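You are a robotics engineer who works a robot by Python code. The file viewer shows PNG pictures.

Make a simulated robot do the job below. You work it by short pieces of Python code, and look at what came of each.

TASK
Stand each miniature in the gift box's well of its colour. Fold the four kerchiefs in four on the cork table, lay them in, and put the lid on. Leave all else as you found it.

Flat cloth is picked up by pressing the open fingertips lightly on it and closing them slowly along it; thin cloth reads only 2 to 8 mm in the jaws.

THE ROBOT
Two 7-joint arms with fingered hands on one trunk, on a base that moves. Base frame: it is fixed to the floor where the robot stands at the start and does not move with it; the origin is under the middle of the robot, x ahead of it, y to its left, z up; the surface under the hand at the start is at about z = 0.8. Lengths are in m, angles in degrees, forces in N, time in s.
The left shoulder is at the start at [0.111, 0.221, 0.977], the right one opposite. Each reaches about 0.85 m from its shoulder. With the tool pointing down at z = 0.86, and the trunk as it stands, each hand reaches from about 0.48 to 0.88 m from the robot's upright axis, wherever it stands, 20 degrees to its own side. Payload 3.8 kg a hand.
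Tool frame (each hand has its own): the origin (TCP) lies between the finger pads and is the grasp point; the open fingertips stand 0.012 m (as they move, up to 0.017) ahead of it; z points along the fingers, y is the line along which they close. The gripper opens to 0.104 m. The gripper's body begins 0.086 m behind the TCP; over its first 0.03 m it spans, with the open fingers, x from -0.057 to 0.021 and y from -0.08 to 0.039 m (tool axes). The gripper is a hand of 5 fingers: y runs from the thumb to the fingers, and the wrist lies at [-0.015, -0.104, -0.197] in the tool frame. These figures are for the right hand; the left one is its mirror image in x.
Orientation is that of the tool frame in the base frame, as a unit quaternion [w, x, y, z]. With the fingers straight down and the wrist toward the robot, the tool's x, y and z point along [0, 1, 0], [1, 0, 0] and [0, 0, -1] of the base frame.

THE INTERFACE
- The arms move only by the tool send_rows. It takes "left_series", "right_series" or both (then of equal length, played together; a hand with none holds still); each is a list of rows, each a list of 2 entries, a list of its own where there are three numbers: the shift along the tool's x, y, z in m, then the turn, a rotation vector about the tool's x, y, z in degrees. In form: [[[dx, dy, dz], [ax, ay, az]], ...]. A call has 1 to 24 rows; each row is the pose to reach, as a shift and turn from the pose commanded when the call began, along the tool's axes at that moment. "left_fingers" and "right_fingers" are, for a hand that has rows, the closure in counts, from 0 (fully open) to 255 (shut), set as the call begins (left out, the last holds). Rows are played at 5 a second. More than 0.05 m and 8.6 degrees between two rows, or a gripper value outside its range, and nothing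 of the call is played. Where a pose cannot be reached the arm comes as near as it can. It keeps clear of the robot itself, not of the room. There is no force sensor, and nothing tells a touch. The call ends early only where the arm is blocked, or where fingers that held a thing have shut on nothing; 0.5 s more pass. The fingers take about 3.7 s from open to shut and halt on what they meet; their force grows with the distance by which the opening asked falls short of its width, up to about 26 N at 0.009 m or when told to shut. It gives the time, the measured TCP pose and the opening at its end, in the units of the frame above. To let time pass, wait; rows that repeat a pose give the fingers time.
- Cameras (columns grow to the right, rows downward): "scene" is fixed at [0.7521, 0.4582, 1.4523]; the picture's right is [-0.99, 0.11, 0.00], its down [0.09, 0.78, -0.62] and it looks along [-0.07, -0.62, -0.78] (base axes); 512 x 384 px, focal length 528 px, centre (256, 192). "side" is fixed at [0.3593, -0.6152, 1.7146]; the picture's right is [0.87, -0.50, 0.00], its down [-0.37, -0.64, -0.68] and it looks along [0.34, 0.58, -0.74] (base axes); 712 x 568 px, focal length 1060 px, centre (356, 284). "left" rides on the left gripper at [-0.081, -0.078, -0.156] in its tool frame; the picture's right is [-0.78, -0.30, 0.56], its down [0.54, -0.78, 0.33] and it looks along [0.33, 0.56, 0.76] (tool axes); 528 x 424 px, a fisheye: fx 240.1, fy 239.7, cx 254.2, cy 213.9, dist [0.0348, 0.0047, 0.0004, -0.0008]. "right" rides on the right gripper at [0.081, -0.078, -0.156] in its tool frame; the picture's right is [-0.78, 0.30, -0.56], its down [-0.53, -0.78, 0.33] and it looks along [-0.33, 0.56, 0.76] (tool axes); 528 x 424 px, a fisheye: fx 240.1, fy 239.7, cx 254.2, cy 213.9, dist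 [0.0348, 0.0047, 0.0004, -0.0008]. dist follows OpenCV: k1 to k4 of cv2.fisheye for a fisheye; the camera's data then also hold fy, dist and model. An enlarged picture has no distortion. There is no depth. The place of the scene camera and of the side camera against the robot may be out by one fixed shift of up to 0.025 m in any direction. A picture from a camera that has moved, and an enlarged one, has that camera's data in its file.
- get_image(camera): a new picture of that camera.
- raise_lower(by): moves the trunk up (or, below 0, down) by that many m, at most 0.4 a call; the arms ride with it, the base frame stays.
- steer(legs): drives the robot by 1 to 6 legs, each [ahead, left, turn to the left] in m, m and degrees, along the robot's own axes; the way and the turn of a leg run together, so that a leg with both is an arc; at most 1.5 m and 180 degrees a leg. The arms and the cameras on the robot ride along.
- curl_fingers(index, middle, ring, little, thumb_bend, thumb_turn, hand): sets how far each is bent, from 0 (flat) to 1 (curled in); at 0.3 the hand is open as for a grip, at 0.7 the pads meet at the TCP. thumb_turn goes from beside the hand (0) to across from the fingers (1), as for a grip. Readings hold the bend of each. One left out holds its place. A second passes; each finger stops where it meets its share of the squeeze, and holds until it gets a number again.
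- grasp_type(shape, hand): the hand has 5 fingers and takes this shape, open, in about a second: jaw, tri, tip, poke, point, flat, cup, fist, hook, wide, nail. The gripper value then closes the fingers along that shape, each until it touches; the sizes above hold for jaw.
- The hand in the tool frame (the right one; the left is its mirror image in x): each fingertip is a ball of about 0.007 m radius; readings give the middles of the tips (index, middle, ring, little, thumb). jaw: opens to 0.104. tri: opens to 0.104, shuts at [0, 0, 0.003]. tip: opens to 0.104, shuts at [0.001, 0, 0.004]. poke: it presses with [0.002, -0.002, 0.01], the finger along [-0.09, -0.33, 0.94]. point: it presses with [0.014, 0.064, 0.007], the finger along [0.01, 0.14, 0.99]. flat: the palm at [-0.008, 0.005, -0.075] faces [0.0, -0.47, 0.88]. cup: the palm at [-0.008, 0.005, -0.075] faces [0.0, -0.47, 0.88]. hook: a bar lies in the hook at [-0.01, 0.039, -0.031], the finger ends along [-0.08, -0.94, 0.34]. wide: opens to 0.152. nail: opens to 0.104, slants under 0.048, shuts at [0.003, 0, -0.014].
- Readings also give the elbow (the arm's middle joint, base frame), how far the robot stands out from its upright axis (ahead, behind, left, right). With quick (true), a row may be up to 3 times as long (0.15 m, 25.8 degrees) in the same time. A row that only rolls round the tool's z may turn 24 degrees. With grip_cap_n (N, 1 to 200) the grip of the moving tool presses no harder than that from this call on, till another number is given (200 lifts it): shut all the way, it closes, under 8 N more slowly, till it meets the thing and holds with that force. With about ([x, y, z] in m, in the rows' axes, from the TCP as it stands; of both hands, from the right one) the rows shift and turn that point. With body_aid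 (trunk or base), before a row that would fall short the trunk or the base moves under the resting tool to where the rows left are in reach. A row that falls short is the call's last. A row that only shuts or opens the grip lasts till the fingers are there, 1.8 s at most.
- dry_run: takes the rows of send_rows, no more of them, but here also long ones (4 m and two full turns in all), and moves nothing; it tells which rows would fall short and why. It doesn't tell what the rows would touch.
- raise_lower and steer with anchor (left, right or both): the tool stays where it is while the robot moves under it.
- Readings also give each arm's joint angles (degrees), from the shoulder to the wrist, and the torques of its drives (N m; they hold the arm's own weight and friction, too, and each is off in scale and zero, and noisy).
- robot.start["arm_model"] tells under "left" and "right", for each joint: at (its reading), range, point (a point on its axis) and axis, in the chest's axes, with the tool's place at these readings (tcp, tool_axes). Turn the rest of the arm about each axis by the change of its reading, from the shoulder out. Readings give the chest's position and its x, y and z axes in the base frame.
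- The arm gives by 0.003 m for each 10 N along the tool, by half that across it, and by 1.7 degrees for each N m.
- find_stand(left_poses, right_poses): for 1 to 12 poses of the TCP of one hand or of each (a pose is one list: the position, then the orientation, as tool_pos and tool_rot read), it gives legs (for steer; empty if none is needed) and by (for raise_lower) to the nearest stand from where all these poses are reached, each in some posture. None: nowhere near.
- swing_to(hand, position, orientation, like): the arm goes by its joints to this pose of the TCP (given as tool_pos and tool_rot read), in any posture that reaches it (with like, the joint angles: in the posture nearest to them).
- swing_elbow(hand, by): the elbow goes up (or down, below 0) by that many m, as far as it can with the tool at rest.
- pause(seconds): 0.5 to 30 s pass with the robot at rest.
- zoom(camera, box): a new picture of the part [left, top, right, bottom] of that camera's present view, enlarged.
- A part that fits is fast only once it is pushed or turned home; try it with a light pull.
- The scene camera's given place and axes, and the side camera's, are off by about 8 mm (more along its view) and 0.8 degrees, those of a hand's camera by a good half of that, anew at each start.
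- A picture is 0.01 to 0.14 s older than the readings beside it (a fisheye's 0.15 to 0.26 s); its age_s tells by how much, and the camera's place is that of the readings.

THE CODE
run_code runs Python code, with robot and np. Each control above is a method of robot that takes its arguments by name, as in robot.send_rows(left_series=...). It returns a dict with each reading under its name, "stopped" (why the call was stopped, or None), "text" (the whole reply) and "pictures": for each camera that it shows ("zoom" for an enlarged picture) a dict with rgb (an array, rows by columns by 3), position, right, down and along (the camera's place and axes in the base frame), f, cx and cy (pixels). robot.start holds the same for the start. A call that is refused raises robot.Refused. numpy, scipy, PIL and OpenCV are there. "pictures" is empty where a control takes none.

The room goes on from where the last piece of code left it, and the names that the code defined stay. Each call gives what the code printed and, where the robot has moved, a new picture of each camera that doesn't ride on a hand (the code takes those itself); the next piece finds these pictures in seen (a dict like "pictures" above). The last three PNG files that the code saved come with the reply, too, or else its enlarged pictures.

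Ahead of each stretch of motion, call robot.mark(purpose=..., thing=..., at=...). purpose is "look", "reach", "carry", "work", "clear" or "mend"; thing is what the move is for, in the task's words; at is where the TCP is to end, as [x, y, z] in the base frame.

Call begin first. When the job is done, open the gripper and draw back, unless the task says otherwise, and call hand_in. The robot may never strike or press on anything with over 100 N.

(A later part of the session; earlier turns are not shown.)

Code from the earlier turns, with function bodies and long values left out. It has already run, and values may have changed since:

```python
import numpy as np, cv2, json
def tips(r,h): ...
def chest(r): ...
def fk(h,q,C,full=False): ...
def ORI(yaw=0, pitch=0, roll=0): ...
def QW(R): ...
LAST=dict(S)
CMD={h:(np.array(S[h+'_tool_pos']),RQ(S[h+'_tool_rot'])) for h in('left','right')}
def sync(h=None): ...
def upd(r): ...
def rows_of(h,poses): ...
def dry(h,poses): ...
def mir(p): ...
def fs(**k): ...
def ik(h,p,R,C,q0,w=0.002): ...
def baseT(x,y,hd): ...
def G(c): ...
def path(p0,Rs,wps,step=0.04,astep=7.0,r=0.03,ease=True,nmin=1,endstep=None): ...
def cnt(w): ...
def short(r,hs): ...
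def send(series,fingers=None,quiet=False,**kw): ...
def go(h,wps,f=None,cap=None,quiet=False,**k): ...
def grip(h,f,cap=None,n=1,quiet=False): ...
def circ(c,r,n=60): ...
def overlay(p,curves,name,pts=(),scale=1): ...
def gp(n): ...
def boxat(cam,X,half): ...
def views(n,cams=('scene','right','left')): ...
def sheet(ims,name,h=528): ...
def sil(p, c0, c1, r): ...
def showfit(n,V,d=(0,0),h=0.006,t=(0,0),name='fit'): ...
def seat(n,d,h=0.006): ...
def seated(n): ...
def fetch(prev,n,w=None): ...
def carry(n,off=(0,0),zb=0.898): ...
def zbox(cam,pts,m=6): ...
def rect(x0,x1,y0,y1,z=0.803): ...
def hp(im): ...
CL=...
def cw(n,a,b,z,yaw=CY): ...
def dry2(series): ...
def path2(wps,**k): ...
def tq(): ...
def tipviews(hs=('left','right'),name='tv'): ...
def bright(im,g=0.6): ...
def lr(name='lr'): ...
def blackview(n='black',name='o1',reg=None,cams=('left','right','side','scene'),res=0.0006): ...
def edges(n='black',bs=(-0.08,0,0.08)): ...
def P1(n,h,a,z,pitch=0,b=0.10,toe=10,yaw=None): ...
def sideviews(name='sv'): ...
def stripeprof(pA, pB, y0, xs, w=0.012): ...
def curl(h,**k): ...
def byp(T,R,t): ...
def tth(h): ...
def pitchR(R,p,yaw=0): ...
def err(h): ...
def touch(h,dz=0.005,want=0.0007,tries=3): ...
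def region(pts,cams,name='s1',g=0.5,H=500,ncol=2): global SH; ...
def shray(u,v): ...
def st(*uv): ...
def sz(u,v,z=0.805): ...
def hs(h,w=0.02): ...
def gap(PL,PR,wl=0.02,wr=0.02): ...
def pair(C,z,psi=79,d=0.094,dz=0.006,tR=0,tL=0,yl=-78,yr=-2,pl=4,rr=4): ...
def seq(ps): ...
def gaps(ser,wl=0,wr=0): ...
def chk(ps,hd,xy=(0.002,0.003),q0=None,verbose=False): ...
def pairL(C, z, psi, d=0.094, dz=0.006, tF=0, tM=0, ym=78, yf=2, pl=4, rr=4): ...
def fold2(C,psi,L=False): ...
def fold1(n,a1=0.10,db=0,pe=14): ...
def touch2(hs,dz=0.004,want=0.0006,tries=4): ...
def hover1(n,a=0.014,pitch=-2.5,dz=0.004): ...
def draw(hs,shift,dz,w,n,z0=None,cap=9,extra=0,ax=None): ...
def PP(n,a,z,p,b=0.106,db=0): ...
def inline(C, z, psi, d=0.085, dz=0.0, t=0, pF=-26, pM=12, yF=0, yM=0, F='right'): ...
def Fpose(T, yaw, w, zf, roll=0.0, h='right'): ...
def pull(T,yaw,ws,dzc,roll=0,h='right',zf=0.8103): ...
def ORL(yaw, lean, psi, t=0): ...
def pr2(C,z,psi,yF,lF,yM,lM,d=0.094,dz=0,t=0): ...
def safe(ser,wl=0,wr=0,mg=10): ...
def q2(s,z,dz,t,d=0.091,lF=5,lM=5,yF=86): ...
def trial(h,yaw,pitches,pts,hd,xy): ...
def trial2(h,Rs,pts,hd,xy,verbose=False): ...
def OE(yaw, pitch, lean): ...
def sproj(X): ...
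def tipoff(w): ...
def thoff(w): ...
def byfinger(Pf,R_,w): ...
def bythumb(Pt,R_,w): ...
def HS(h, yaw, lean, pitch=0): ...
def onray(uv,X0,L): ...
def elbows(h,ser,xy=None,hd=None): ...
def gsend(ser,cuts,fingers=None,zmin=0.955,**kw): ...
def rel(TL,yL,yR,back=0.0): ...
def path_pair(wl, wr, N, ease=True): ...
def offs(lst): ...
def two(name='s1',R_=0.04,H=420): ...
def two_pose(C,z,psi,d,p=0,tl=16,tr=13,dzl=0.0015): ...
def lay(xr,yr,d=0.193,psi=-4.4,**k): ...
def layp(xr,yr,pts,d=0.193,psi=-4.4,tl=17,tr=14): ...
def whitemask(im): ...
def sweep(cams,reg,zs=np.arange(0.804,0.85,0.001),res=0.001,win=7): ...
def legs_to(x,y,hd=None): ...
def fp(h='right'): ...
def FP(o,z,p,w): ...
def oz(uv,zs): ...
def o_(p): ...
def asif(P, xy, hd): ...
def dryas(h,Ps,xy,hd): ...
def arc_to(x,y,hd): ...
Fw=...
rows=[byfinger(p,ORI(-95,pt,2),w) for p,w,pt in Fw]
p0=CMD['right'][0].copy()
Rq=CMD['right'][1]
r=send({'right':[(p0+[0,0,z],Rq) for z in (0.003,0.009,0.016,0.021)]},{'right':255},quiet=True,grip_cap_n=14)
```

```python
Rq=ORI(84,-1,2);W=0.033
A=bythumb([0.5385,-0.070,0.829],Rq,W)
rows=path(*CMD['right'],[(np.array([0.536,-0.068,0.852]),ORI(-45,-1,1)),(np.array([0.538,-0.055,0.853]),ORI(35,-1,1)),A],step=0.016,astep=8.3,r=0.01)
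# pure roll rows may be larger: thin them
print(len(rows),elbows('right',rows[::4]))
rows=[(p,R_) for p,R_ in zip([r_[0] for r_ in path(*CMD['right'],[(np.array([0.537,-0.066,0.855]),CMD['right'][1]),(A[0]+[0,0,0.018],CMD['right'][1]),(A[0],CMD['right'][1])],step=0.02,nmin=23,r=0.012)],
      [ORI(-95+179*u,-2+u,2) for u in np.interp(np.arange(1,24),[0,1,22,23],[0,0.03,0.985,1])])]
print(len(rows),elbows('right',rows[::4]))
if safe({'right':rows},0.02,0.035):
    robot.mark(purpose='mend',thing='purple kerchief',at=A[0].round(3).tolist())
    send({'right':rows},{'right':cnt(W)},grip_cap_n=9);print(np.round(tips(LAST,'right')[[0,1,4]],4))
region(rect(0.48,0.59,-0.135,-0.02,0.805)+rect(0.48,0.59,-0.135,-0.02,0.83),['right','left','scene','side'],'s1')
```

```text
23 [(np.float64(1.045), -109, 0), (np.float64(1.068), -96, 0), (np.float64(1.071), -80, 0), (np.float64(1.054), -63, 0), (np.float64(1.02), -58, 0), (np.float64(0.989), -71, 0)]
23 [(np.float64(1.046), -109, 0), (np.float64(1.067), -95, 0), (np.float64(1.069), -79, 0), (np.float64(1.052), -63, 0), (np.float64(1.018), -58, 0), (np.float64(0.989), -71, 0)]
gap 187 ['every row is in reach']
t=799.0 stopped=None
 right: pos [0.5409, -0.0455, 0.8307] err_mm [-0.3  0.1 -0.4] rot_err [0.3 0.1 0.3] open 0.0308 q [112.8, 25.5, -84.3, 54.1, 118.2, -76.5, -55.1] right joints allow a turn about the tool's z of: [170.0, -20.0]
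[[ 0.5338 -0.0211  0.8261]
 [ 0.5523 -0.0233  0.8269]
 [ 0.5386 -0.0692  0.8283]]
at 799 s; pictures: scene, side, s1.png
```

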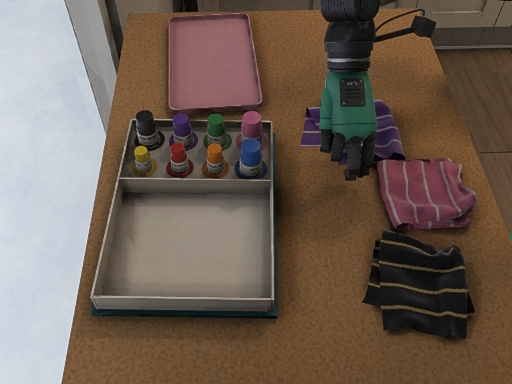

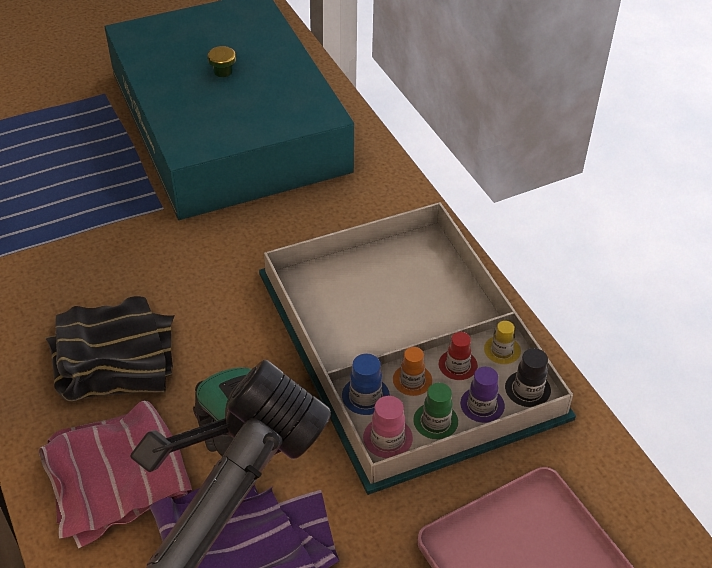

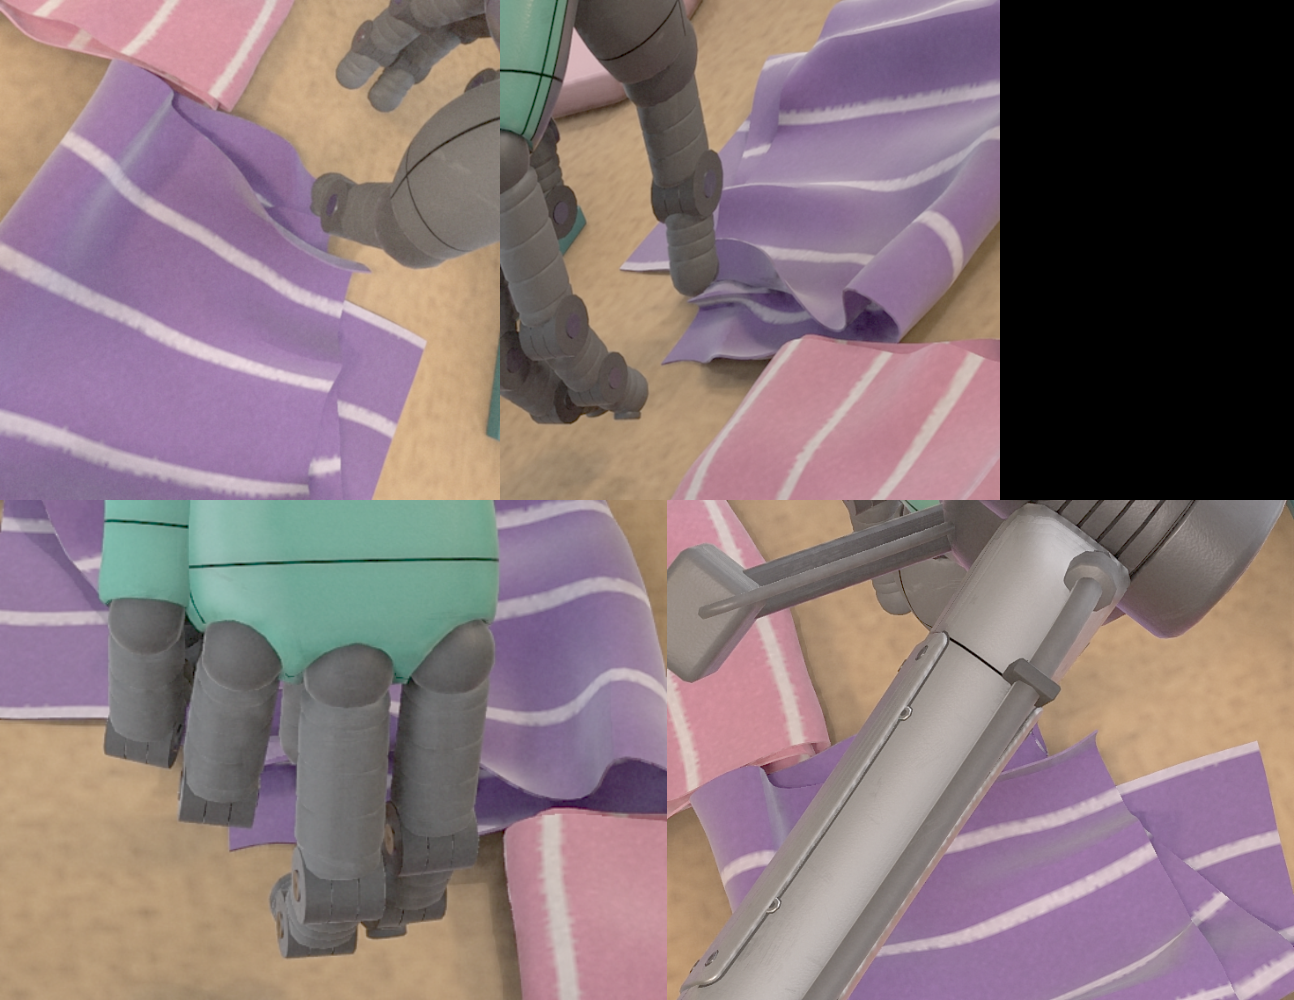

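```python
print(st((230,850),(663,362)),sz(290,846),sz(480,832))
Rq=ORI(84,-0.5,2);W=0.0308
Tw=[[0.538,-0.078,0.8235],[0.5375,-0.089,0.822],[0.537,-0.099,0.8215],[0.5365,-0.106,0.820],[0.5365,-0.1075,0.8165]]
rows=[bythumb(p,Rq,W) for p in Tw]
print(elbows('right',rows))
if safe({'right':rows},0.02,0.035):
    send({'right':rows},quiet=True);print(np.round(err('right')*1000,1),np.round(tips(LAST,'right')[[0,1,4]],4))
region(rect(0.49,0.58,-0.135,-0.04,0.805)+rect(0.49,0.58,-0.135,-0.04,0.825),['right','left','scene'],'s1')
```

```text
(array([ 0.558 , -0.0602,  0.8025]), [np.float64(1.1), np.float64(1.1)]) [ 0.5447 -0.0592  0.805 ] [ 0.5012 -0.0587  0.805 ]
[(np.float64(0.99), -76, 0), (np.float64(0.989), -76, 0), (np.float64(0.988), -77, 0), (np.float64(0.987), -77, 0), (np.float64(0.986), -76, 0)]
gap 272 ['every row is in reach']
[-0.  -0.1  0. ] [[ 0.532  -0.0599  0.8142]
 [ 0.5505 -0.0621  0.815 ]
 [ 0.5367 -0.108   0.8164]]
at 800 s; pictures: scene, side, s1.png
```

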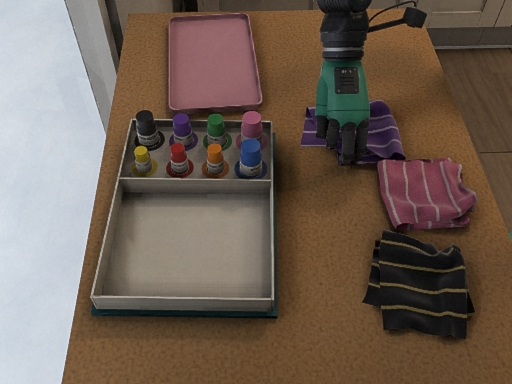

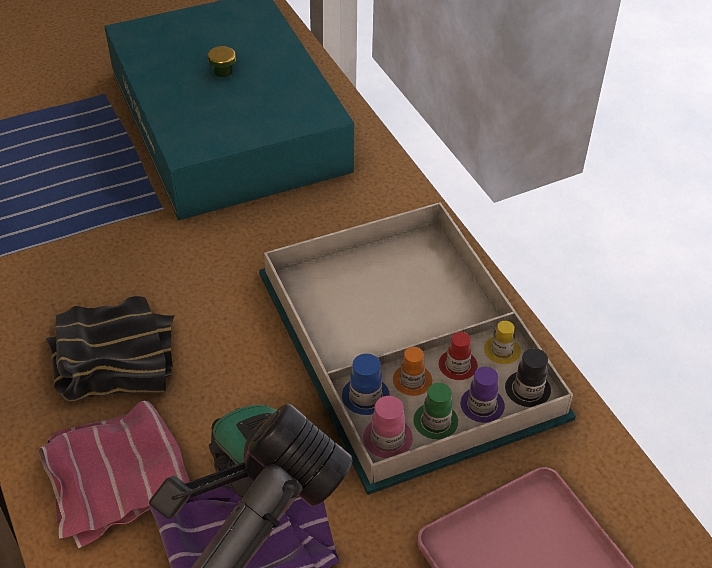

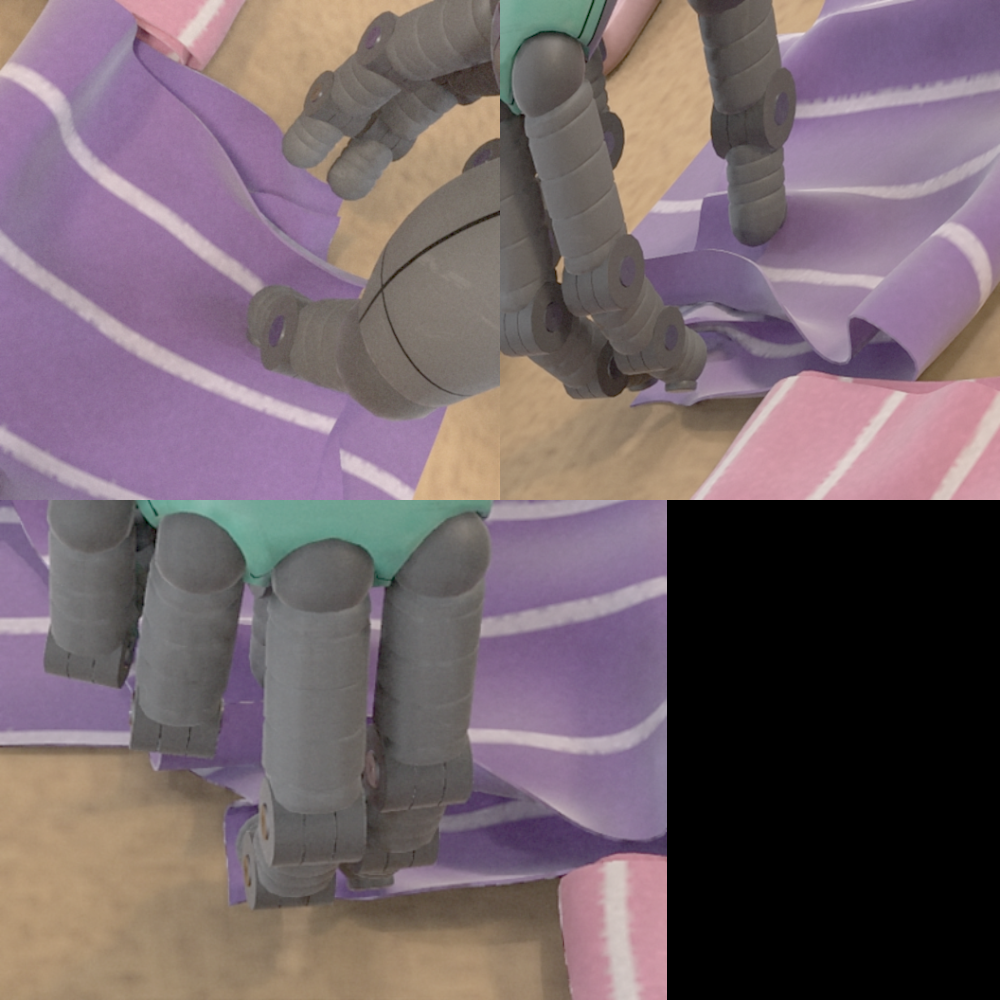

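```python
Fw=[([0.5412,-0.0600,0.8125],0.0308,-2.5),([0.5412,-0.0595,0.8103],0.0308,-4.2)]
rows=[byfinger(p,ORI(84,pt,1),w) for p,w,pt in Fw]
send({'right':rows},quiet=True);print(np.round(err('right')*1000,1),np.round(tips(LAST,'right')[[0,1,4]],4))
Fw=[([0.5408,-0.0635,0.8102],0.027,-4.5),([0.540,-0.069,0.8102],0.0215,-5),([0.5395,-0.0745,0.8102],0.016,-5.3),([0.539,-0.080,0.8104],0.0105,-5.5),([0.5385,-0.0855,0.8108],0.005,-5.5),([0.538,-0.090,0.8118],0.0,-5),([0.538,-0.091,0.8125],0.0,-4.5),([0.538,-0.091,0.8125],0.0,-4.5)]
rows=[byfinger(p,ORI(84,pt,1),w) for p,w,pt in Fw]
robot.mark(purpose='work',thing='purple kerchief',at=rows[-1][0].round(3).tolist())
send({'right':rows},{'right':255},quiet=True,grip_cap_n=9);print(LAST['stopped'],LAST['right_opening'],np.round(err('right')*1000,1),np.round(tips(LAST,'right')[[0,1,4]],4))
region(rect(0.49,0.58,-0.135,-0.04,0.805)+rect(0.49,0.58,-0.135,-0.04,0.825),['right','left','scene'],'s1')
```

```text
[ 0.1 -0.7  0.6] [[ 0.5322 -0.0581  0.8102]
 [ 0.5505 -0.0608  0.8106]
 [ 0.5368 -0.1059  0.8155]]
None 0.0 [ 0.4 -0.8  0.4] [[ 0.5262 -0.0953  0.8122]
 [ 0.5458 -0.0957  0.8112]
 [ 0.5368 -0.1068  0.8128]]
at 803 s; pictures: scene, side, s1.png
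```

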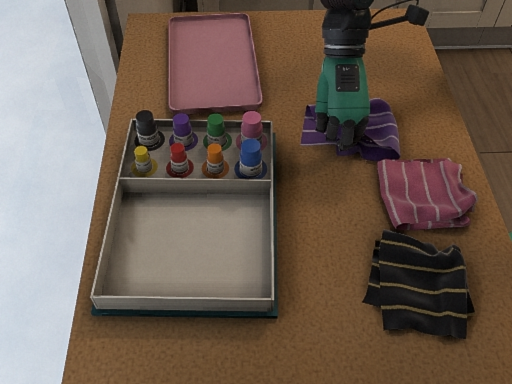

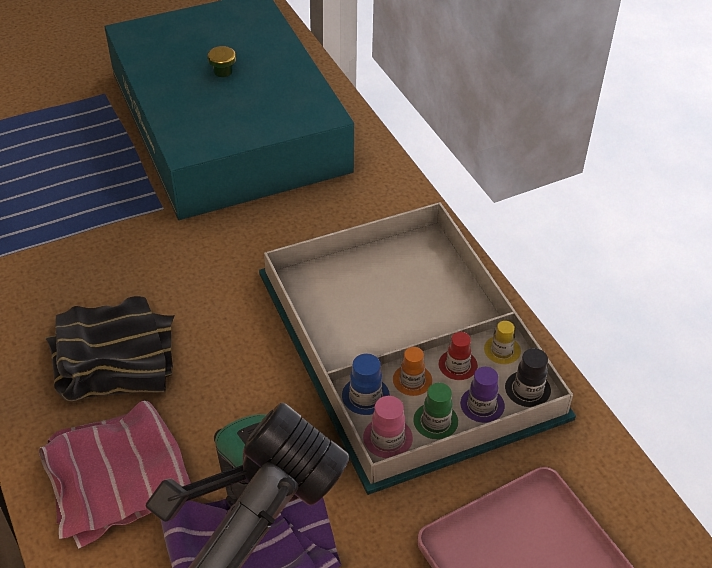

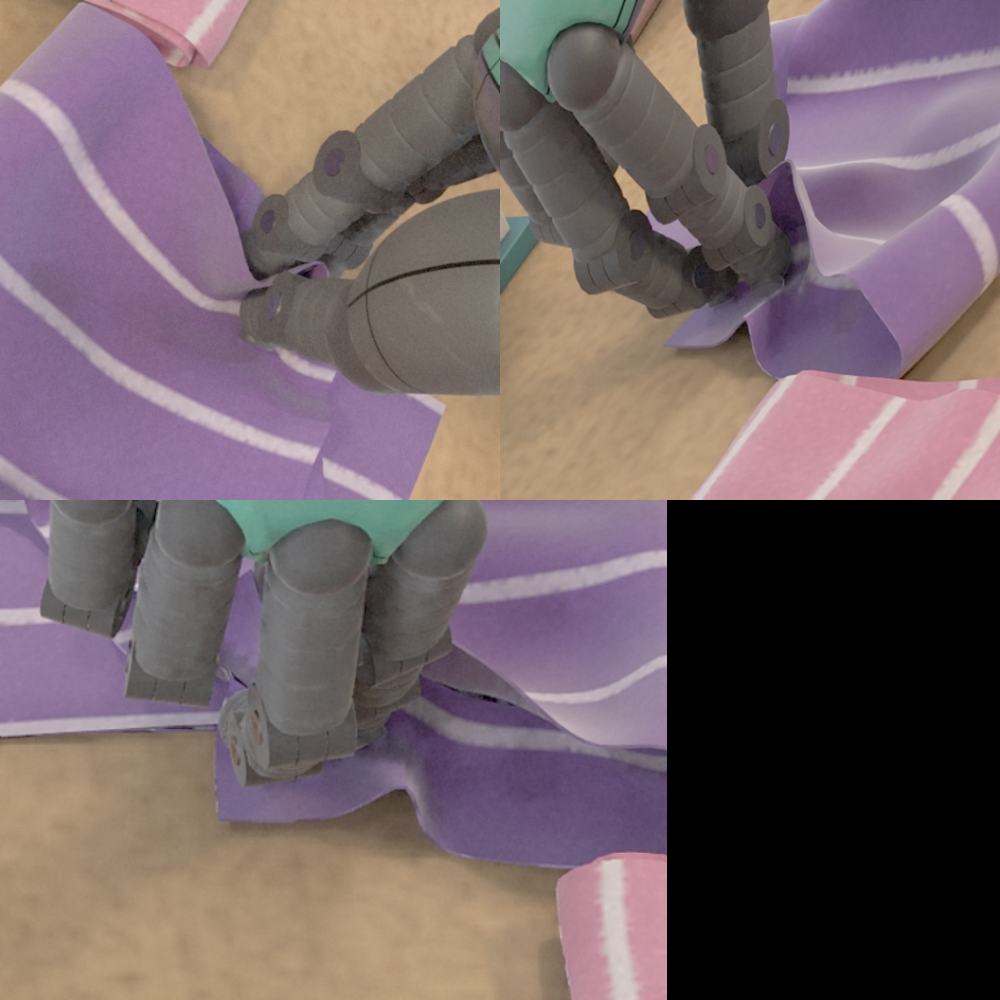

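```python
p0=CMD['right'][0].copy();Rq=CMD['right'][1]
r=send({'right':[(p0+[0,-y,z],Rq) for y,z in ((0,0.003),(0,0.011),(0.002,0.022),(0.005,0.033),(0.007,0.039))]},{'right':255},quiet=True,grip_cap_n=14)
print(r['stopped'],LAST['right_opening'],np.round(err('right')*1000,1),np.round(tips(LAST,'right')[[0,1,4]],4).tolist())
region(rect(0.46,0.60,-0.16,-0.05,0.805)+rect(0.46,0.60,-0.16,-0.05,0.86),['right','left','scene','side'],'s1')
```

```text
None 0.0 [ 0.2 -0.9  0.2] [[0.526, -0.1024, 0.851], [0.5447, -0.1027, 0.8502], [0.5359, -0.1128, 0.8522]]
at 805 s; pictures: scene, side, s1.png
```

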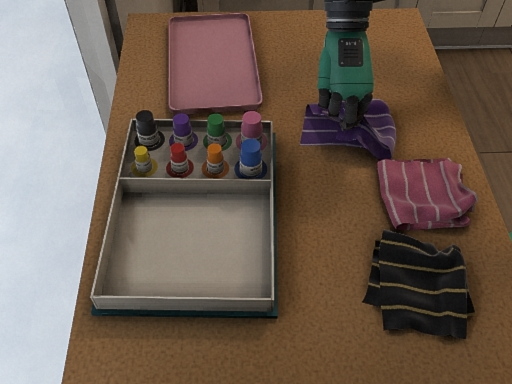

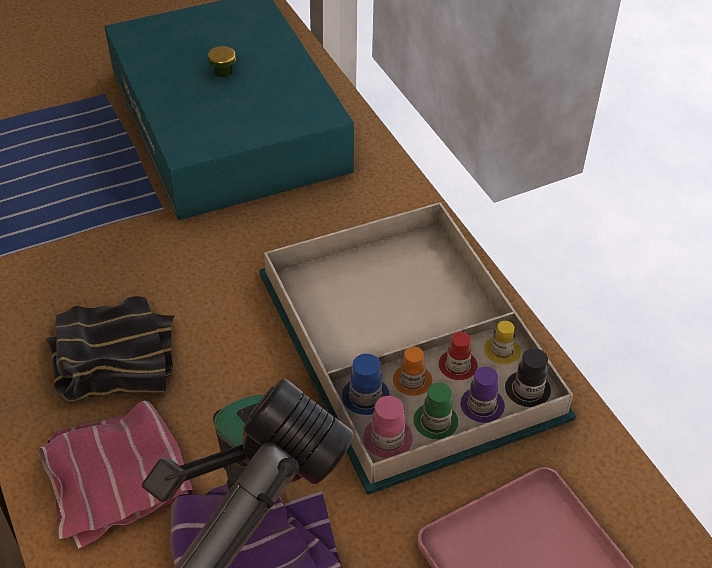

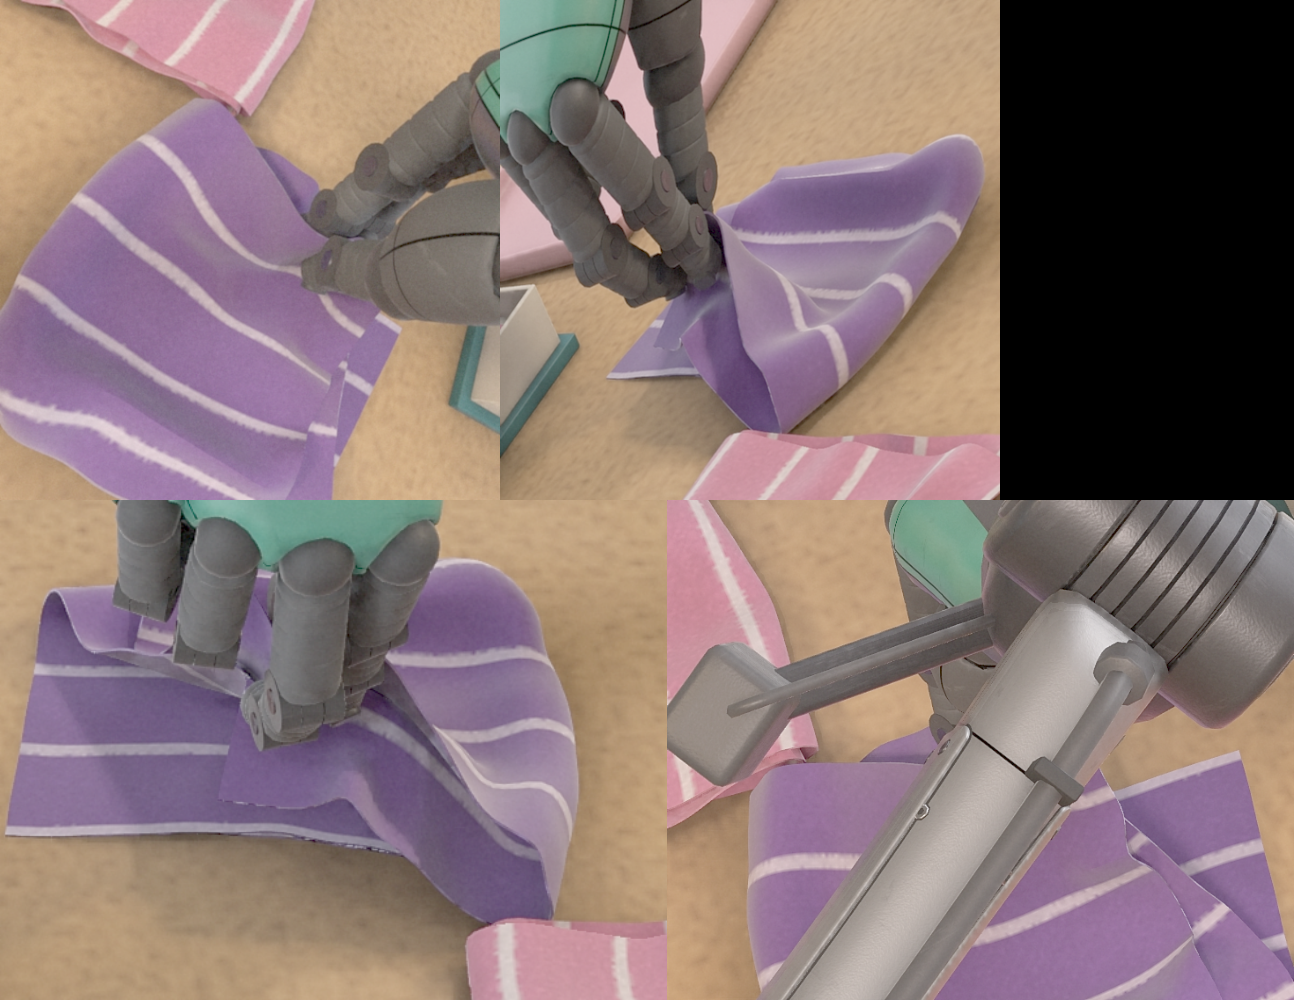

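```python
wps=[(np.array([0.533,-0.150,0.892]),ORI(82,2,1)),(np.array([0.530,-0.215,0.902]),ORI(80,8,1)),(np.array([0.527,-0.280,0.865]),ORI(78,15,1)),(np.array([0.525,-0.315,0.835]),ORI(78,20,1))]
rows=path(*CMD['right'],wps,step=0.02,r=0.03)
print(len(rows),elbows('right',rows[::2]))
if safe({'right':rows},0.02,0.0):
    robot.mark(purpose='work',thing='purple kerchief',at=[0.525,-0.315,0.835])
    gsend({'right':rows},[8])
CL['purple']=(0.51,-0.22)
blackview('purple','o1',reg=(0.40,0.65,-0.39,-0.05),cams=('scene','left','right','side'),res=0.0005)
region(rect(0.42,0.62,-0.37,-0.08,0.805)+rect(0.42,0.62,-0.37,-0.08,0.84),['right','left','scene'],'s1',H=560)
```

```text
14 [(np.float64(1.008), -82, 0), (np.float64(1.009), -83, 0), (np.float64(1.007), -85, 0), (np.float64(1.001), -86, 0), (np.float64(0.989), -86, 0), (np.float64(0.977), -87, 0), (np.float64(0.966), -90, 0)]
gap 315 ['every row is in reach']
8 None {'right': (0.9972, [127.9, -86.1, -67.4])}
14 None {'right': (0.9629, [134.5, -91.1, -83.5])}
at 808 s; pictures: scene, side, o1.png, s1.png
```

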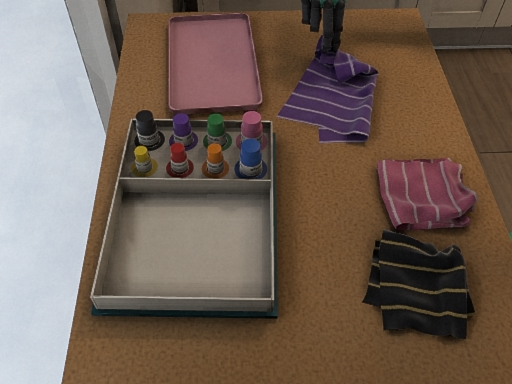

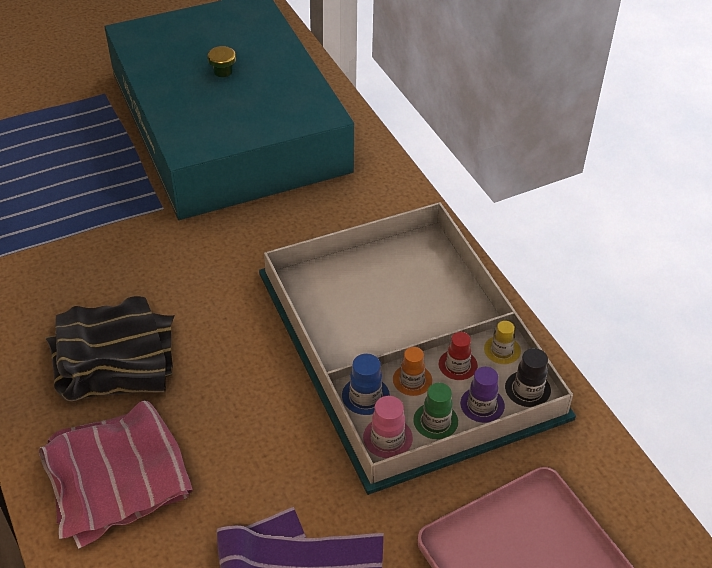

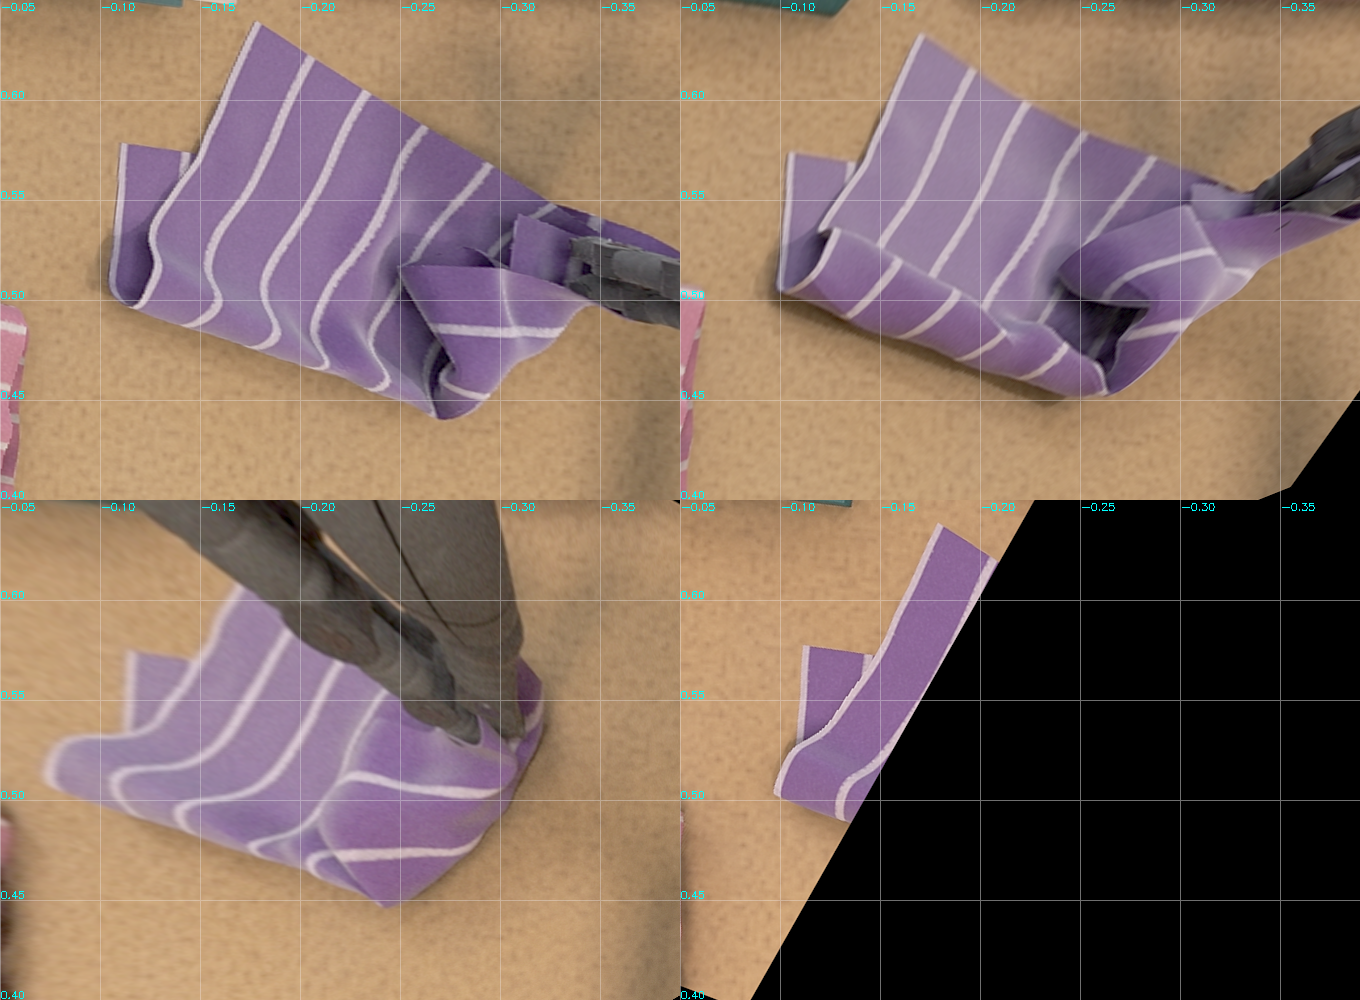

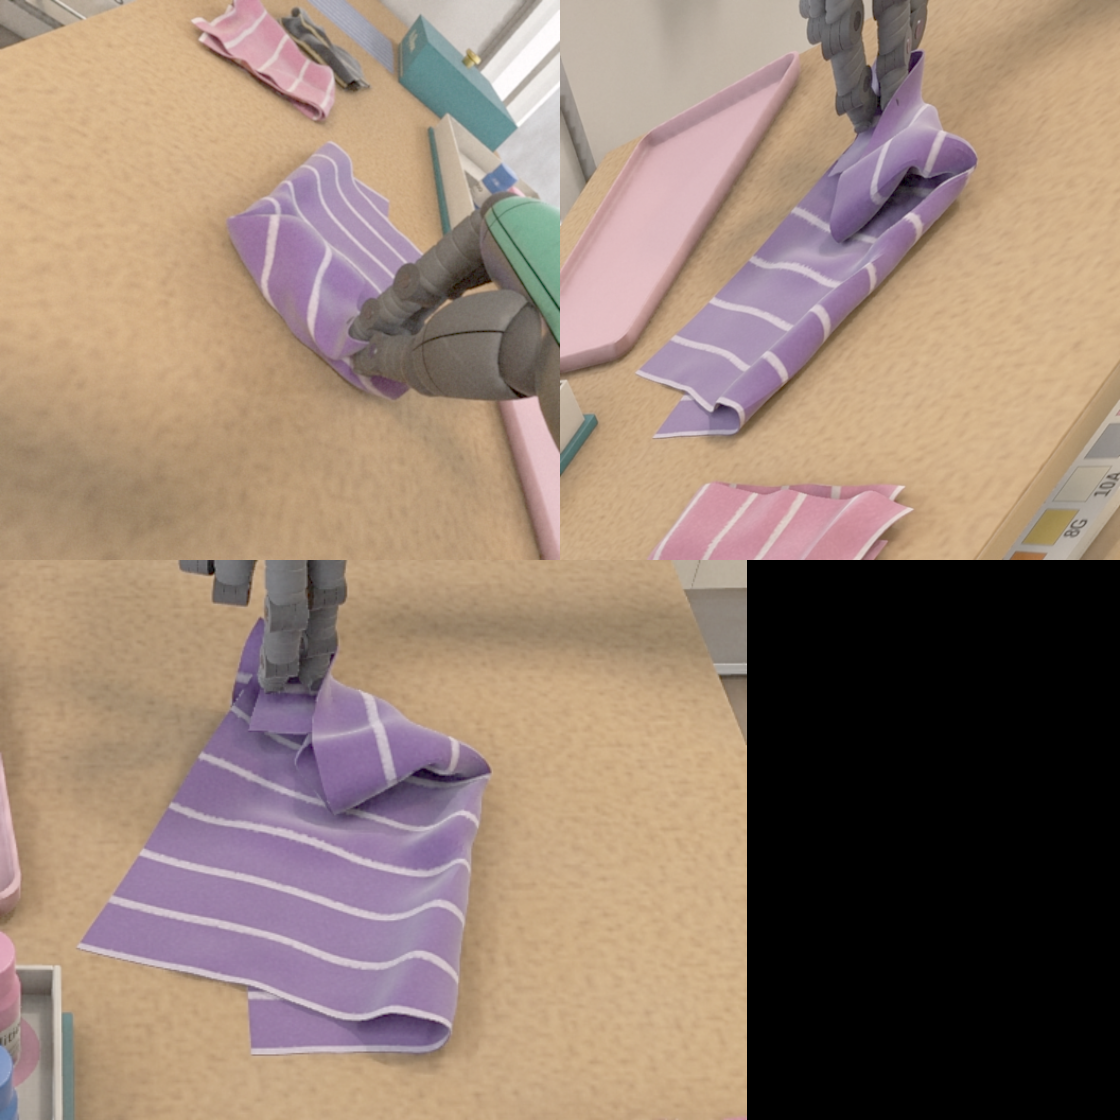

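```python
print(st((638,373),(79,947)),st((653,437),(252,1053)),sz(79,947),sz(252,1053),sz(200,755),sz(248,985),sz(250,990))
T3=np.array([0.6365,-0.176,0]);e1=np.array([-0.92,0.39,0]);n1=np.array([0.39,0.92,0])
Rq=ORI(67,-2.5,1);W=0.05
Fp=T3+e1*0.0215-n1*0.004
H=byfinger(Fp+[0,0,0.8150],Rq,W);print(H[0],H[0]+Rq.apply(thoff(W)))
p0,R0_=CMD['right']
rows=[(p0+[0,0,0.001],R0_),(p0+[0,0,0.004],R0_),(p0+[0,-0.002,0.012],R0_)]
rows+=path(*rows[-1],[(p0+[0.008,0.004,0.05],ORI(76,12,1)),(H[0]+[-0.008,-0.012,0.04],ORI(68,-1,1)),H],step=0.02,r=0.025)
print(len(rows),elbows('right',rows[::3]))
for xy,hd in (((-0.1409,0.0175),2.2),((-0.12,-0.15),0),((-0.1,-0.22),0)):
    print(xy,trial2('right',[Rq,Rq,ORI(40),ORI(12)],[H[0]+[0,0,0.03],H[0],(0.48,-0.27,0.93),(0.5,-0.36,1.03)],hd,xy),trial2('left',[ORI(-95,-2.5),ORI(-95,-2.5),ORI(-50),ORI(-12)],[(0.555,-0.147,0.85),(0.555,-0.147,0.816),(0.54,-0.12,0.93),(0.51,-0.16,1.03)],hd,xy))
print(safe({'right':rows},0.02,0.05))
```

```text
(array([ 0.6385, -0.1794,  0.8001]), [np.float64(2.3), np.float64(2.3)]) (array([ 0.5781, -0.1106,  0.8023]), [np.float64(1.9), np.float64(1.9)]) [ 0.6387 -0.1777  0.805 ] [ 0.5782 -0.1107  0.805 ] [ 0.568  -0.2942  0.805 ] [ 0.5729 -0.1484  0.805 ] [ 0.5726 -0.1455  0.805 ]
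[ 0.6028 -0.2006  0.8204] [ 0.5898 -0.231   0.8193]
14 [(np.float64(0.964), -90, 0), (np.float64(0.975), -91, 0), (np.float64(0.999), -88, 0), (np.float64(1.006), -84, 0), (np.float64(0.997), -80, 0)]
(-0.1409, 0.0175) r: err 0.0 margin (23, 'j4') elbow 25-88 l: err 55.7 margin (1, 'j2') elbow 11-36
(-0.12, -0.15) r: err 0.0 margin (26, 'j1') elbow 40-98 l: err 0.0 margin (24, 'j1') elbow 36-79
(-0.1, -0.22) r: err 0.0 margin (23, 'j1') elbow 44-101 l: err 0.0 margin (22, 'j1') elbow 55-89
gap 429 ['every row is in reach']
True
at 808 s; pictures: scene, side
```

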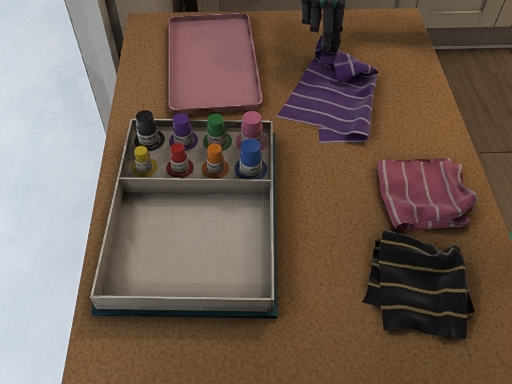

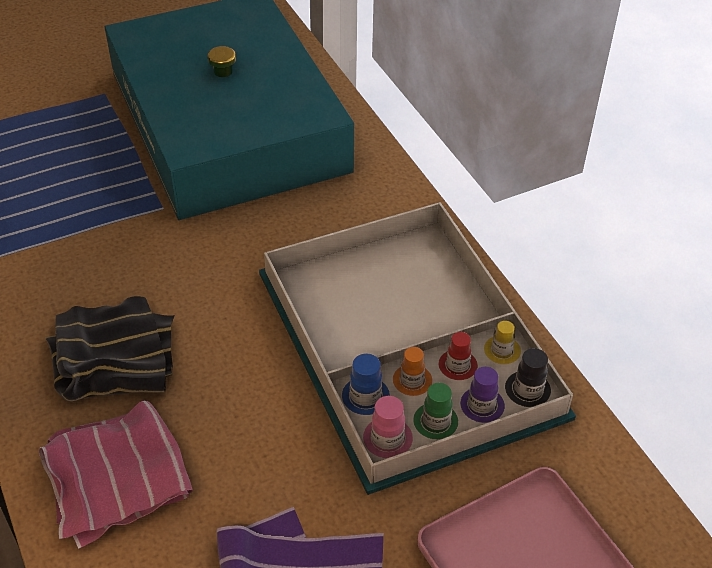

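```python
xy,hd=(-0.085,-0.25),-3
print(trial2('right',[Rq,Rq,ORI(40),ORI(12),ORI(8),ORI(8)],[H[0]+[0,0,0.03],H[0],(0.48,-0.27,0.93),(0.5,-0.36,1.03),(0.62,-0.49,1.03),(0.48,-0.48,0.9)],hd,xy),trial2('left',[ORI(-95,-2.5),ORI(-95,-2.5),ORI(-50),ORI(-12),ORI(-17),ORI(-17)],[(0.555,-0.147,0.85),(0.555,-0.147,0.816),(0.54,-0.12,0.93),(0.51,-0.16,1.03),(0.635,-0.29,1.03),(0.495,-0.28,0.9)],hd,xy))
rows=[(p0+[0,0,0.001],R0_),(p0+[0,0,0.004],R0_),(p0+[0,-0.002,0.012],R0_)]
rows+=path(*rows[-1],[(p0+[0.008,0.004,0.05],ORI(76,12,1)),(H[0]+[-0.004,-0.006,0.05],Rq)],step=0.02,r=0.025)
if safe({'right':rows},0.02,0.05):
    robot.mark(purpose='reach',thing='purple kerchief',at=H[0].round(3).tolist())
    r=send({'right':rows},{'right':cnt(W)},grip_cap_n=9)
region(rect(0.42,0.66,-0.37,-0.08,0.805)+rect(0.42,0.66,-0.37,-0.08,0.86),['right','left','scene'],'s1',H=500)
```

```text
r: err 0.0 margin (22, 'j1') elbow 40-114 l: err 0.0 margin (22, 'j1') elbow 55-103
gap 425 ['every row is in reach']
t=812.4 stopped=None
 right: pos [0.5988, -0.2069, 0.8706] err_mm [-0.  -0.3  0.2] rot_err [ 0.1 -0.1  0.1] open 0.0503 q [118.0, 26.7, -83.2, 28.8, 115.3, -84.6, -61.4] right joints allow a turn about the tool's z of: [150.0, 0.0]
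at 812 s; pictures: scene, side, s1.png
```

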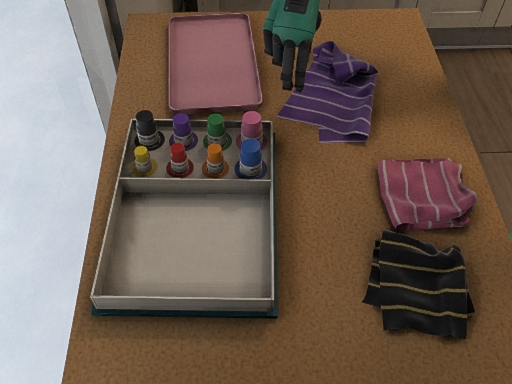

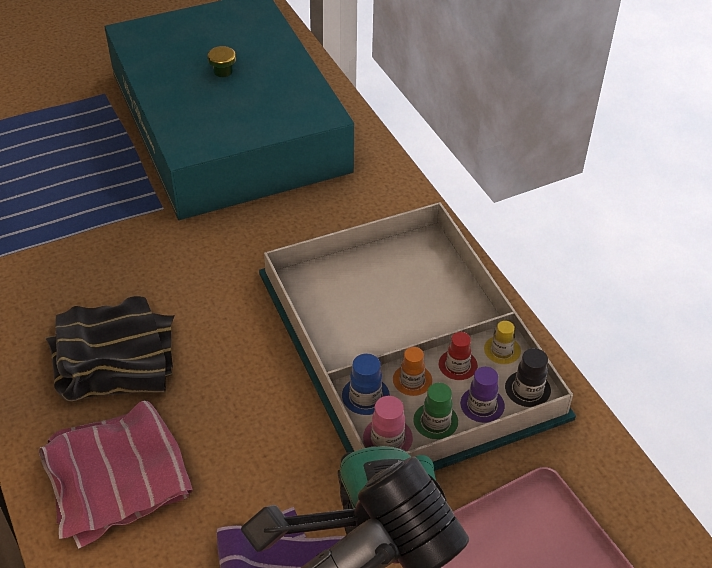

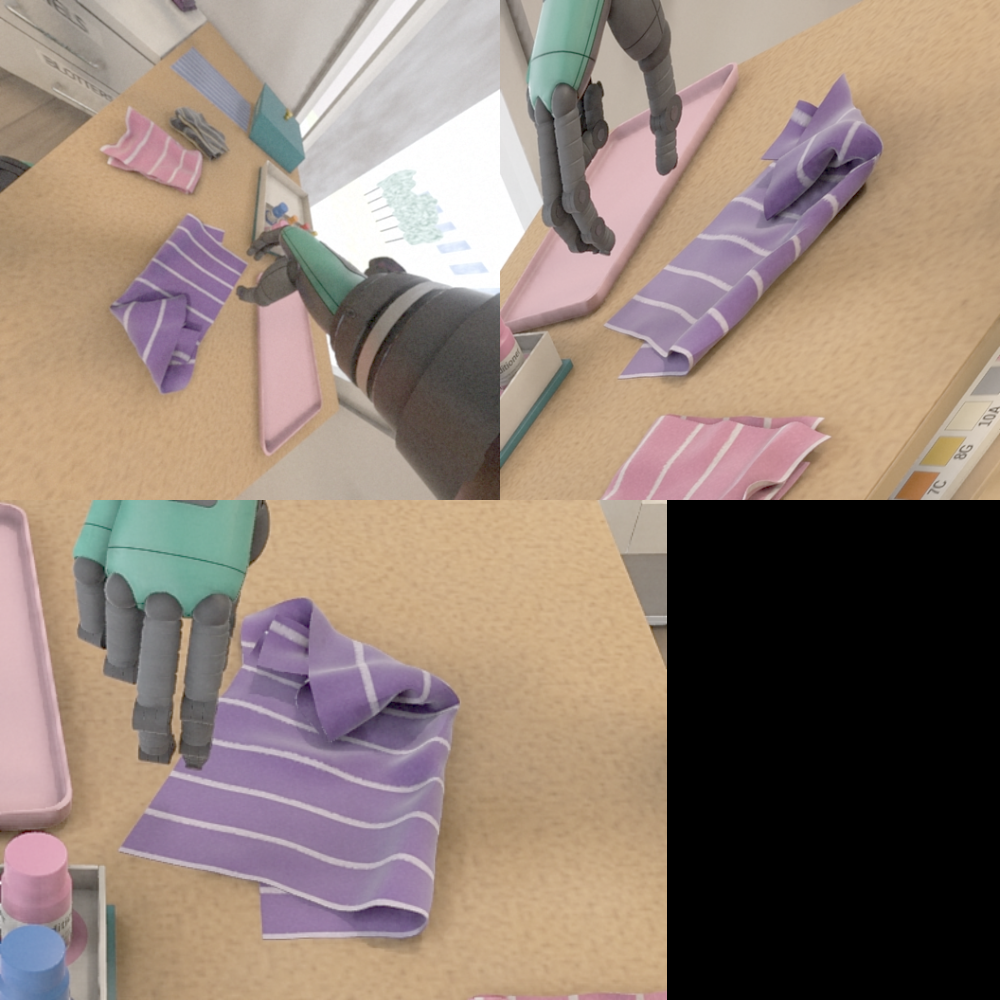

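```python
r=upd(robot.steer(legs=[arc_to(*xy,hd)],anchor='right'));sync();print(r['stopped'],LAST['robot x, y, heading'],CMD['right'][0],CMD['left'][0],LAST['right_elbow'],LAST['left_elbow'],LAST['right_joint angles'])
RL=ORI(-96,-2.5,-1)
sL=path(*CMD['left'],[(np.array([0.50,-0.02,0.915]),ORI(-80,-2,0))],step=0.025)
sR=path(*CMD['right'],[H],step=0.014,nmin=len(sL))
ser={'left':sL,'right':sR}
if not r['stopped'] and safe(ser,0.05,0.05):
    send(ser,{'left':cnt(0.05)},grip_cap_n=9);print(np.round(tips(LAST,'right')[[0,1,4]],4))
region(rect(0.55,0.66,-0.26,-0.13,0.805)+rect(0.55,0.66,-0.26,-0.13,0.83),['right','left','scene'],'s1',H=500)
```

```text
None [-0.0878, -0.2483, -2.8] [ 0.5989 -0.2034  0.8706] [ 0.4192 -0.0491  0.9202] [0.3041, -0.4739, 1.0238] [0.1261, 0.2451, 1.004] [119.7, 2.5, -88.1, 42.8, 112.6, -68.6, -31.5]
gap 112 ['every row is in reach']
t=820.8 stopped=None
 left: pos [0.4999, -0.0207, 0.9158] err_mm [-0.1 -0.7  0.8] rot_err [-0.  -0.1  0.1] open 0.0491 q [120.3, 61.9, -79.9, 86.7, 120.2, -85.3, -47.8]
 right: pos [0.6029, -0.2006, 0.8201] err_mm [ 0.1 -0.  -0.3] rot_err [-0.   0.1  0.3] open 0.0503 q [114.7, 2.5, -88.5, 43.5, 110.1, -64.6, -32.5] left joints allow a turn about the tool's z of: [70.0, -220.0] right joints allow a turn about the tool's z of: [110.0, -10.0]
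[[ 0.6085 -0.1684  0.8153]
 [ 0.6224 -0.1745  0.8147]
 [ 0.5903 -0.2306  0.8186]]
at 821 s; pictures: scene, side, s1.png
```

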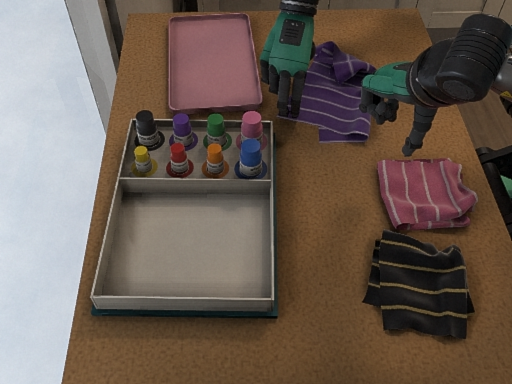

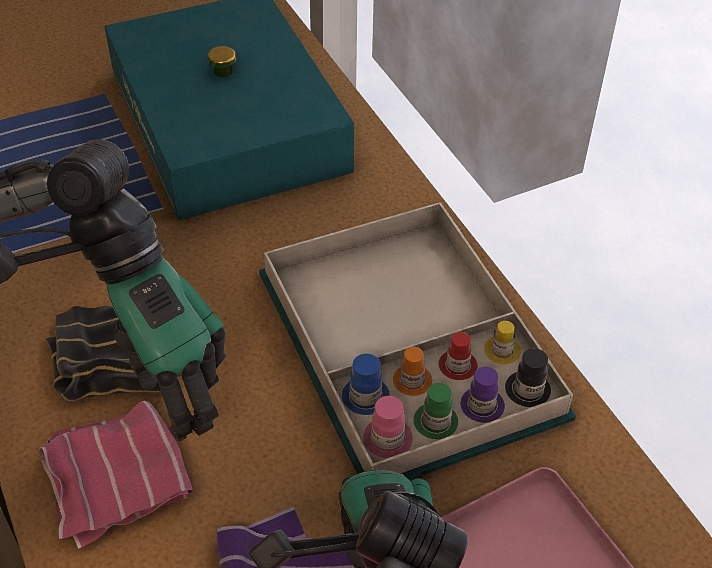

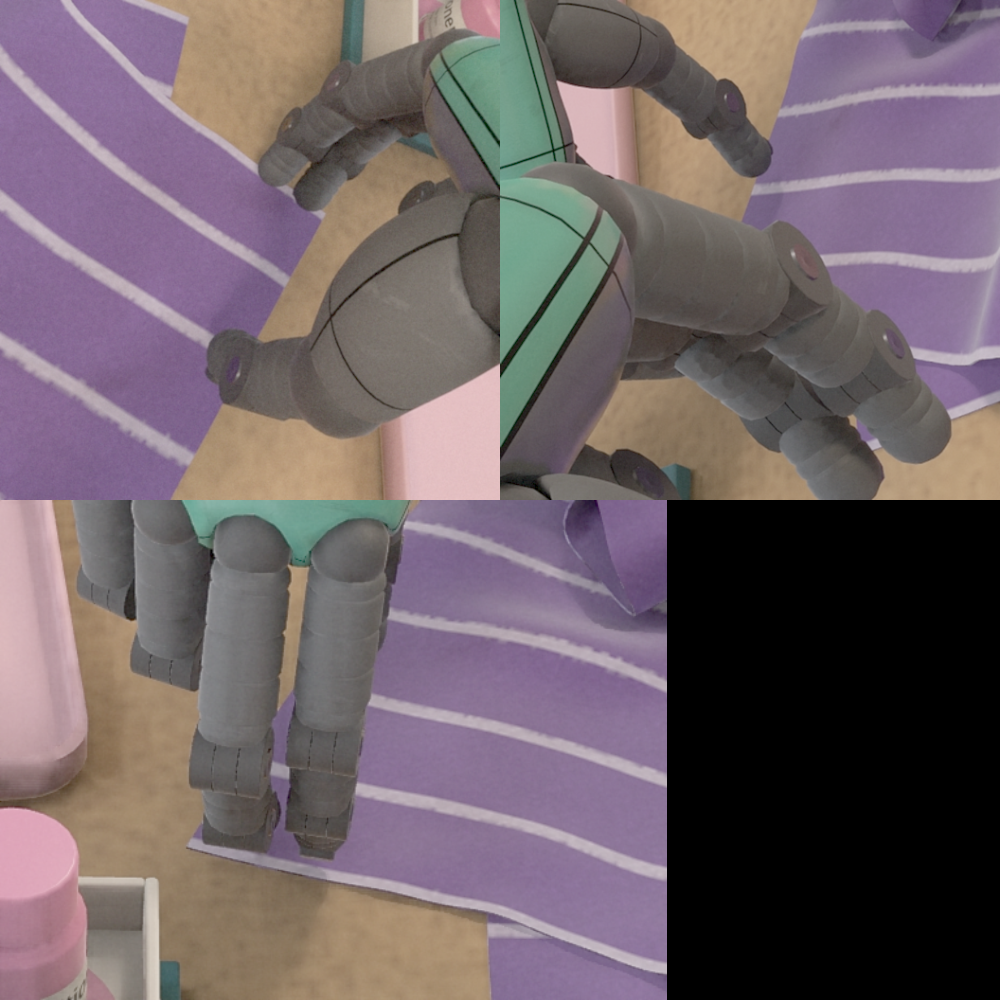

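```python
zt=touch2(['right'],0.0048);print(zt,np.round(tips(LAST,'right')[[0,1,4]],4))
robot.mark(purpose='work',thing='purple kerchief',at=[0.595,-0.22,0.814])
draw(['right'],0.014,-0.0010,0.021,5,zt)
region(rect(0.55,0.66,-0.26,-0.13,0.805)+rect(0.55,0.66,-0.26,-0.13,0.83),['right','left','scene'],'s1',H=500)
```

```text
right z 0.8156 press 0.5 tips [0.811  0.8105 0.8142]
{'right': np.float64(0.8155914046424855)} [[ 0.6079 -0.1688  0.811 ]
 [ 0.6218 -0.1749  0.8105]
 [ 0.5897 -0.231   0.8142]]
right t 823.0 None open 0.0218 err [ 0.2 -0.5  0. ] [[0.5959, -0.1965, 0.8125], [0.6119, -0.205, 0.8108], [0.5919, -0.2247, 0.8141]]
at 823 s; pictures: scene, side, s1.png
```

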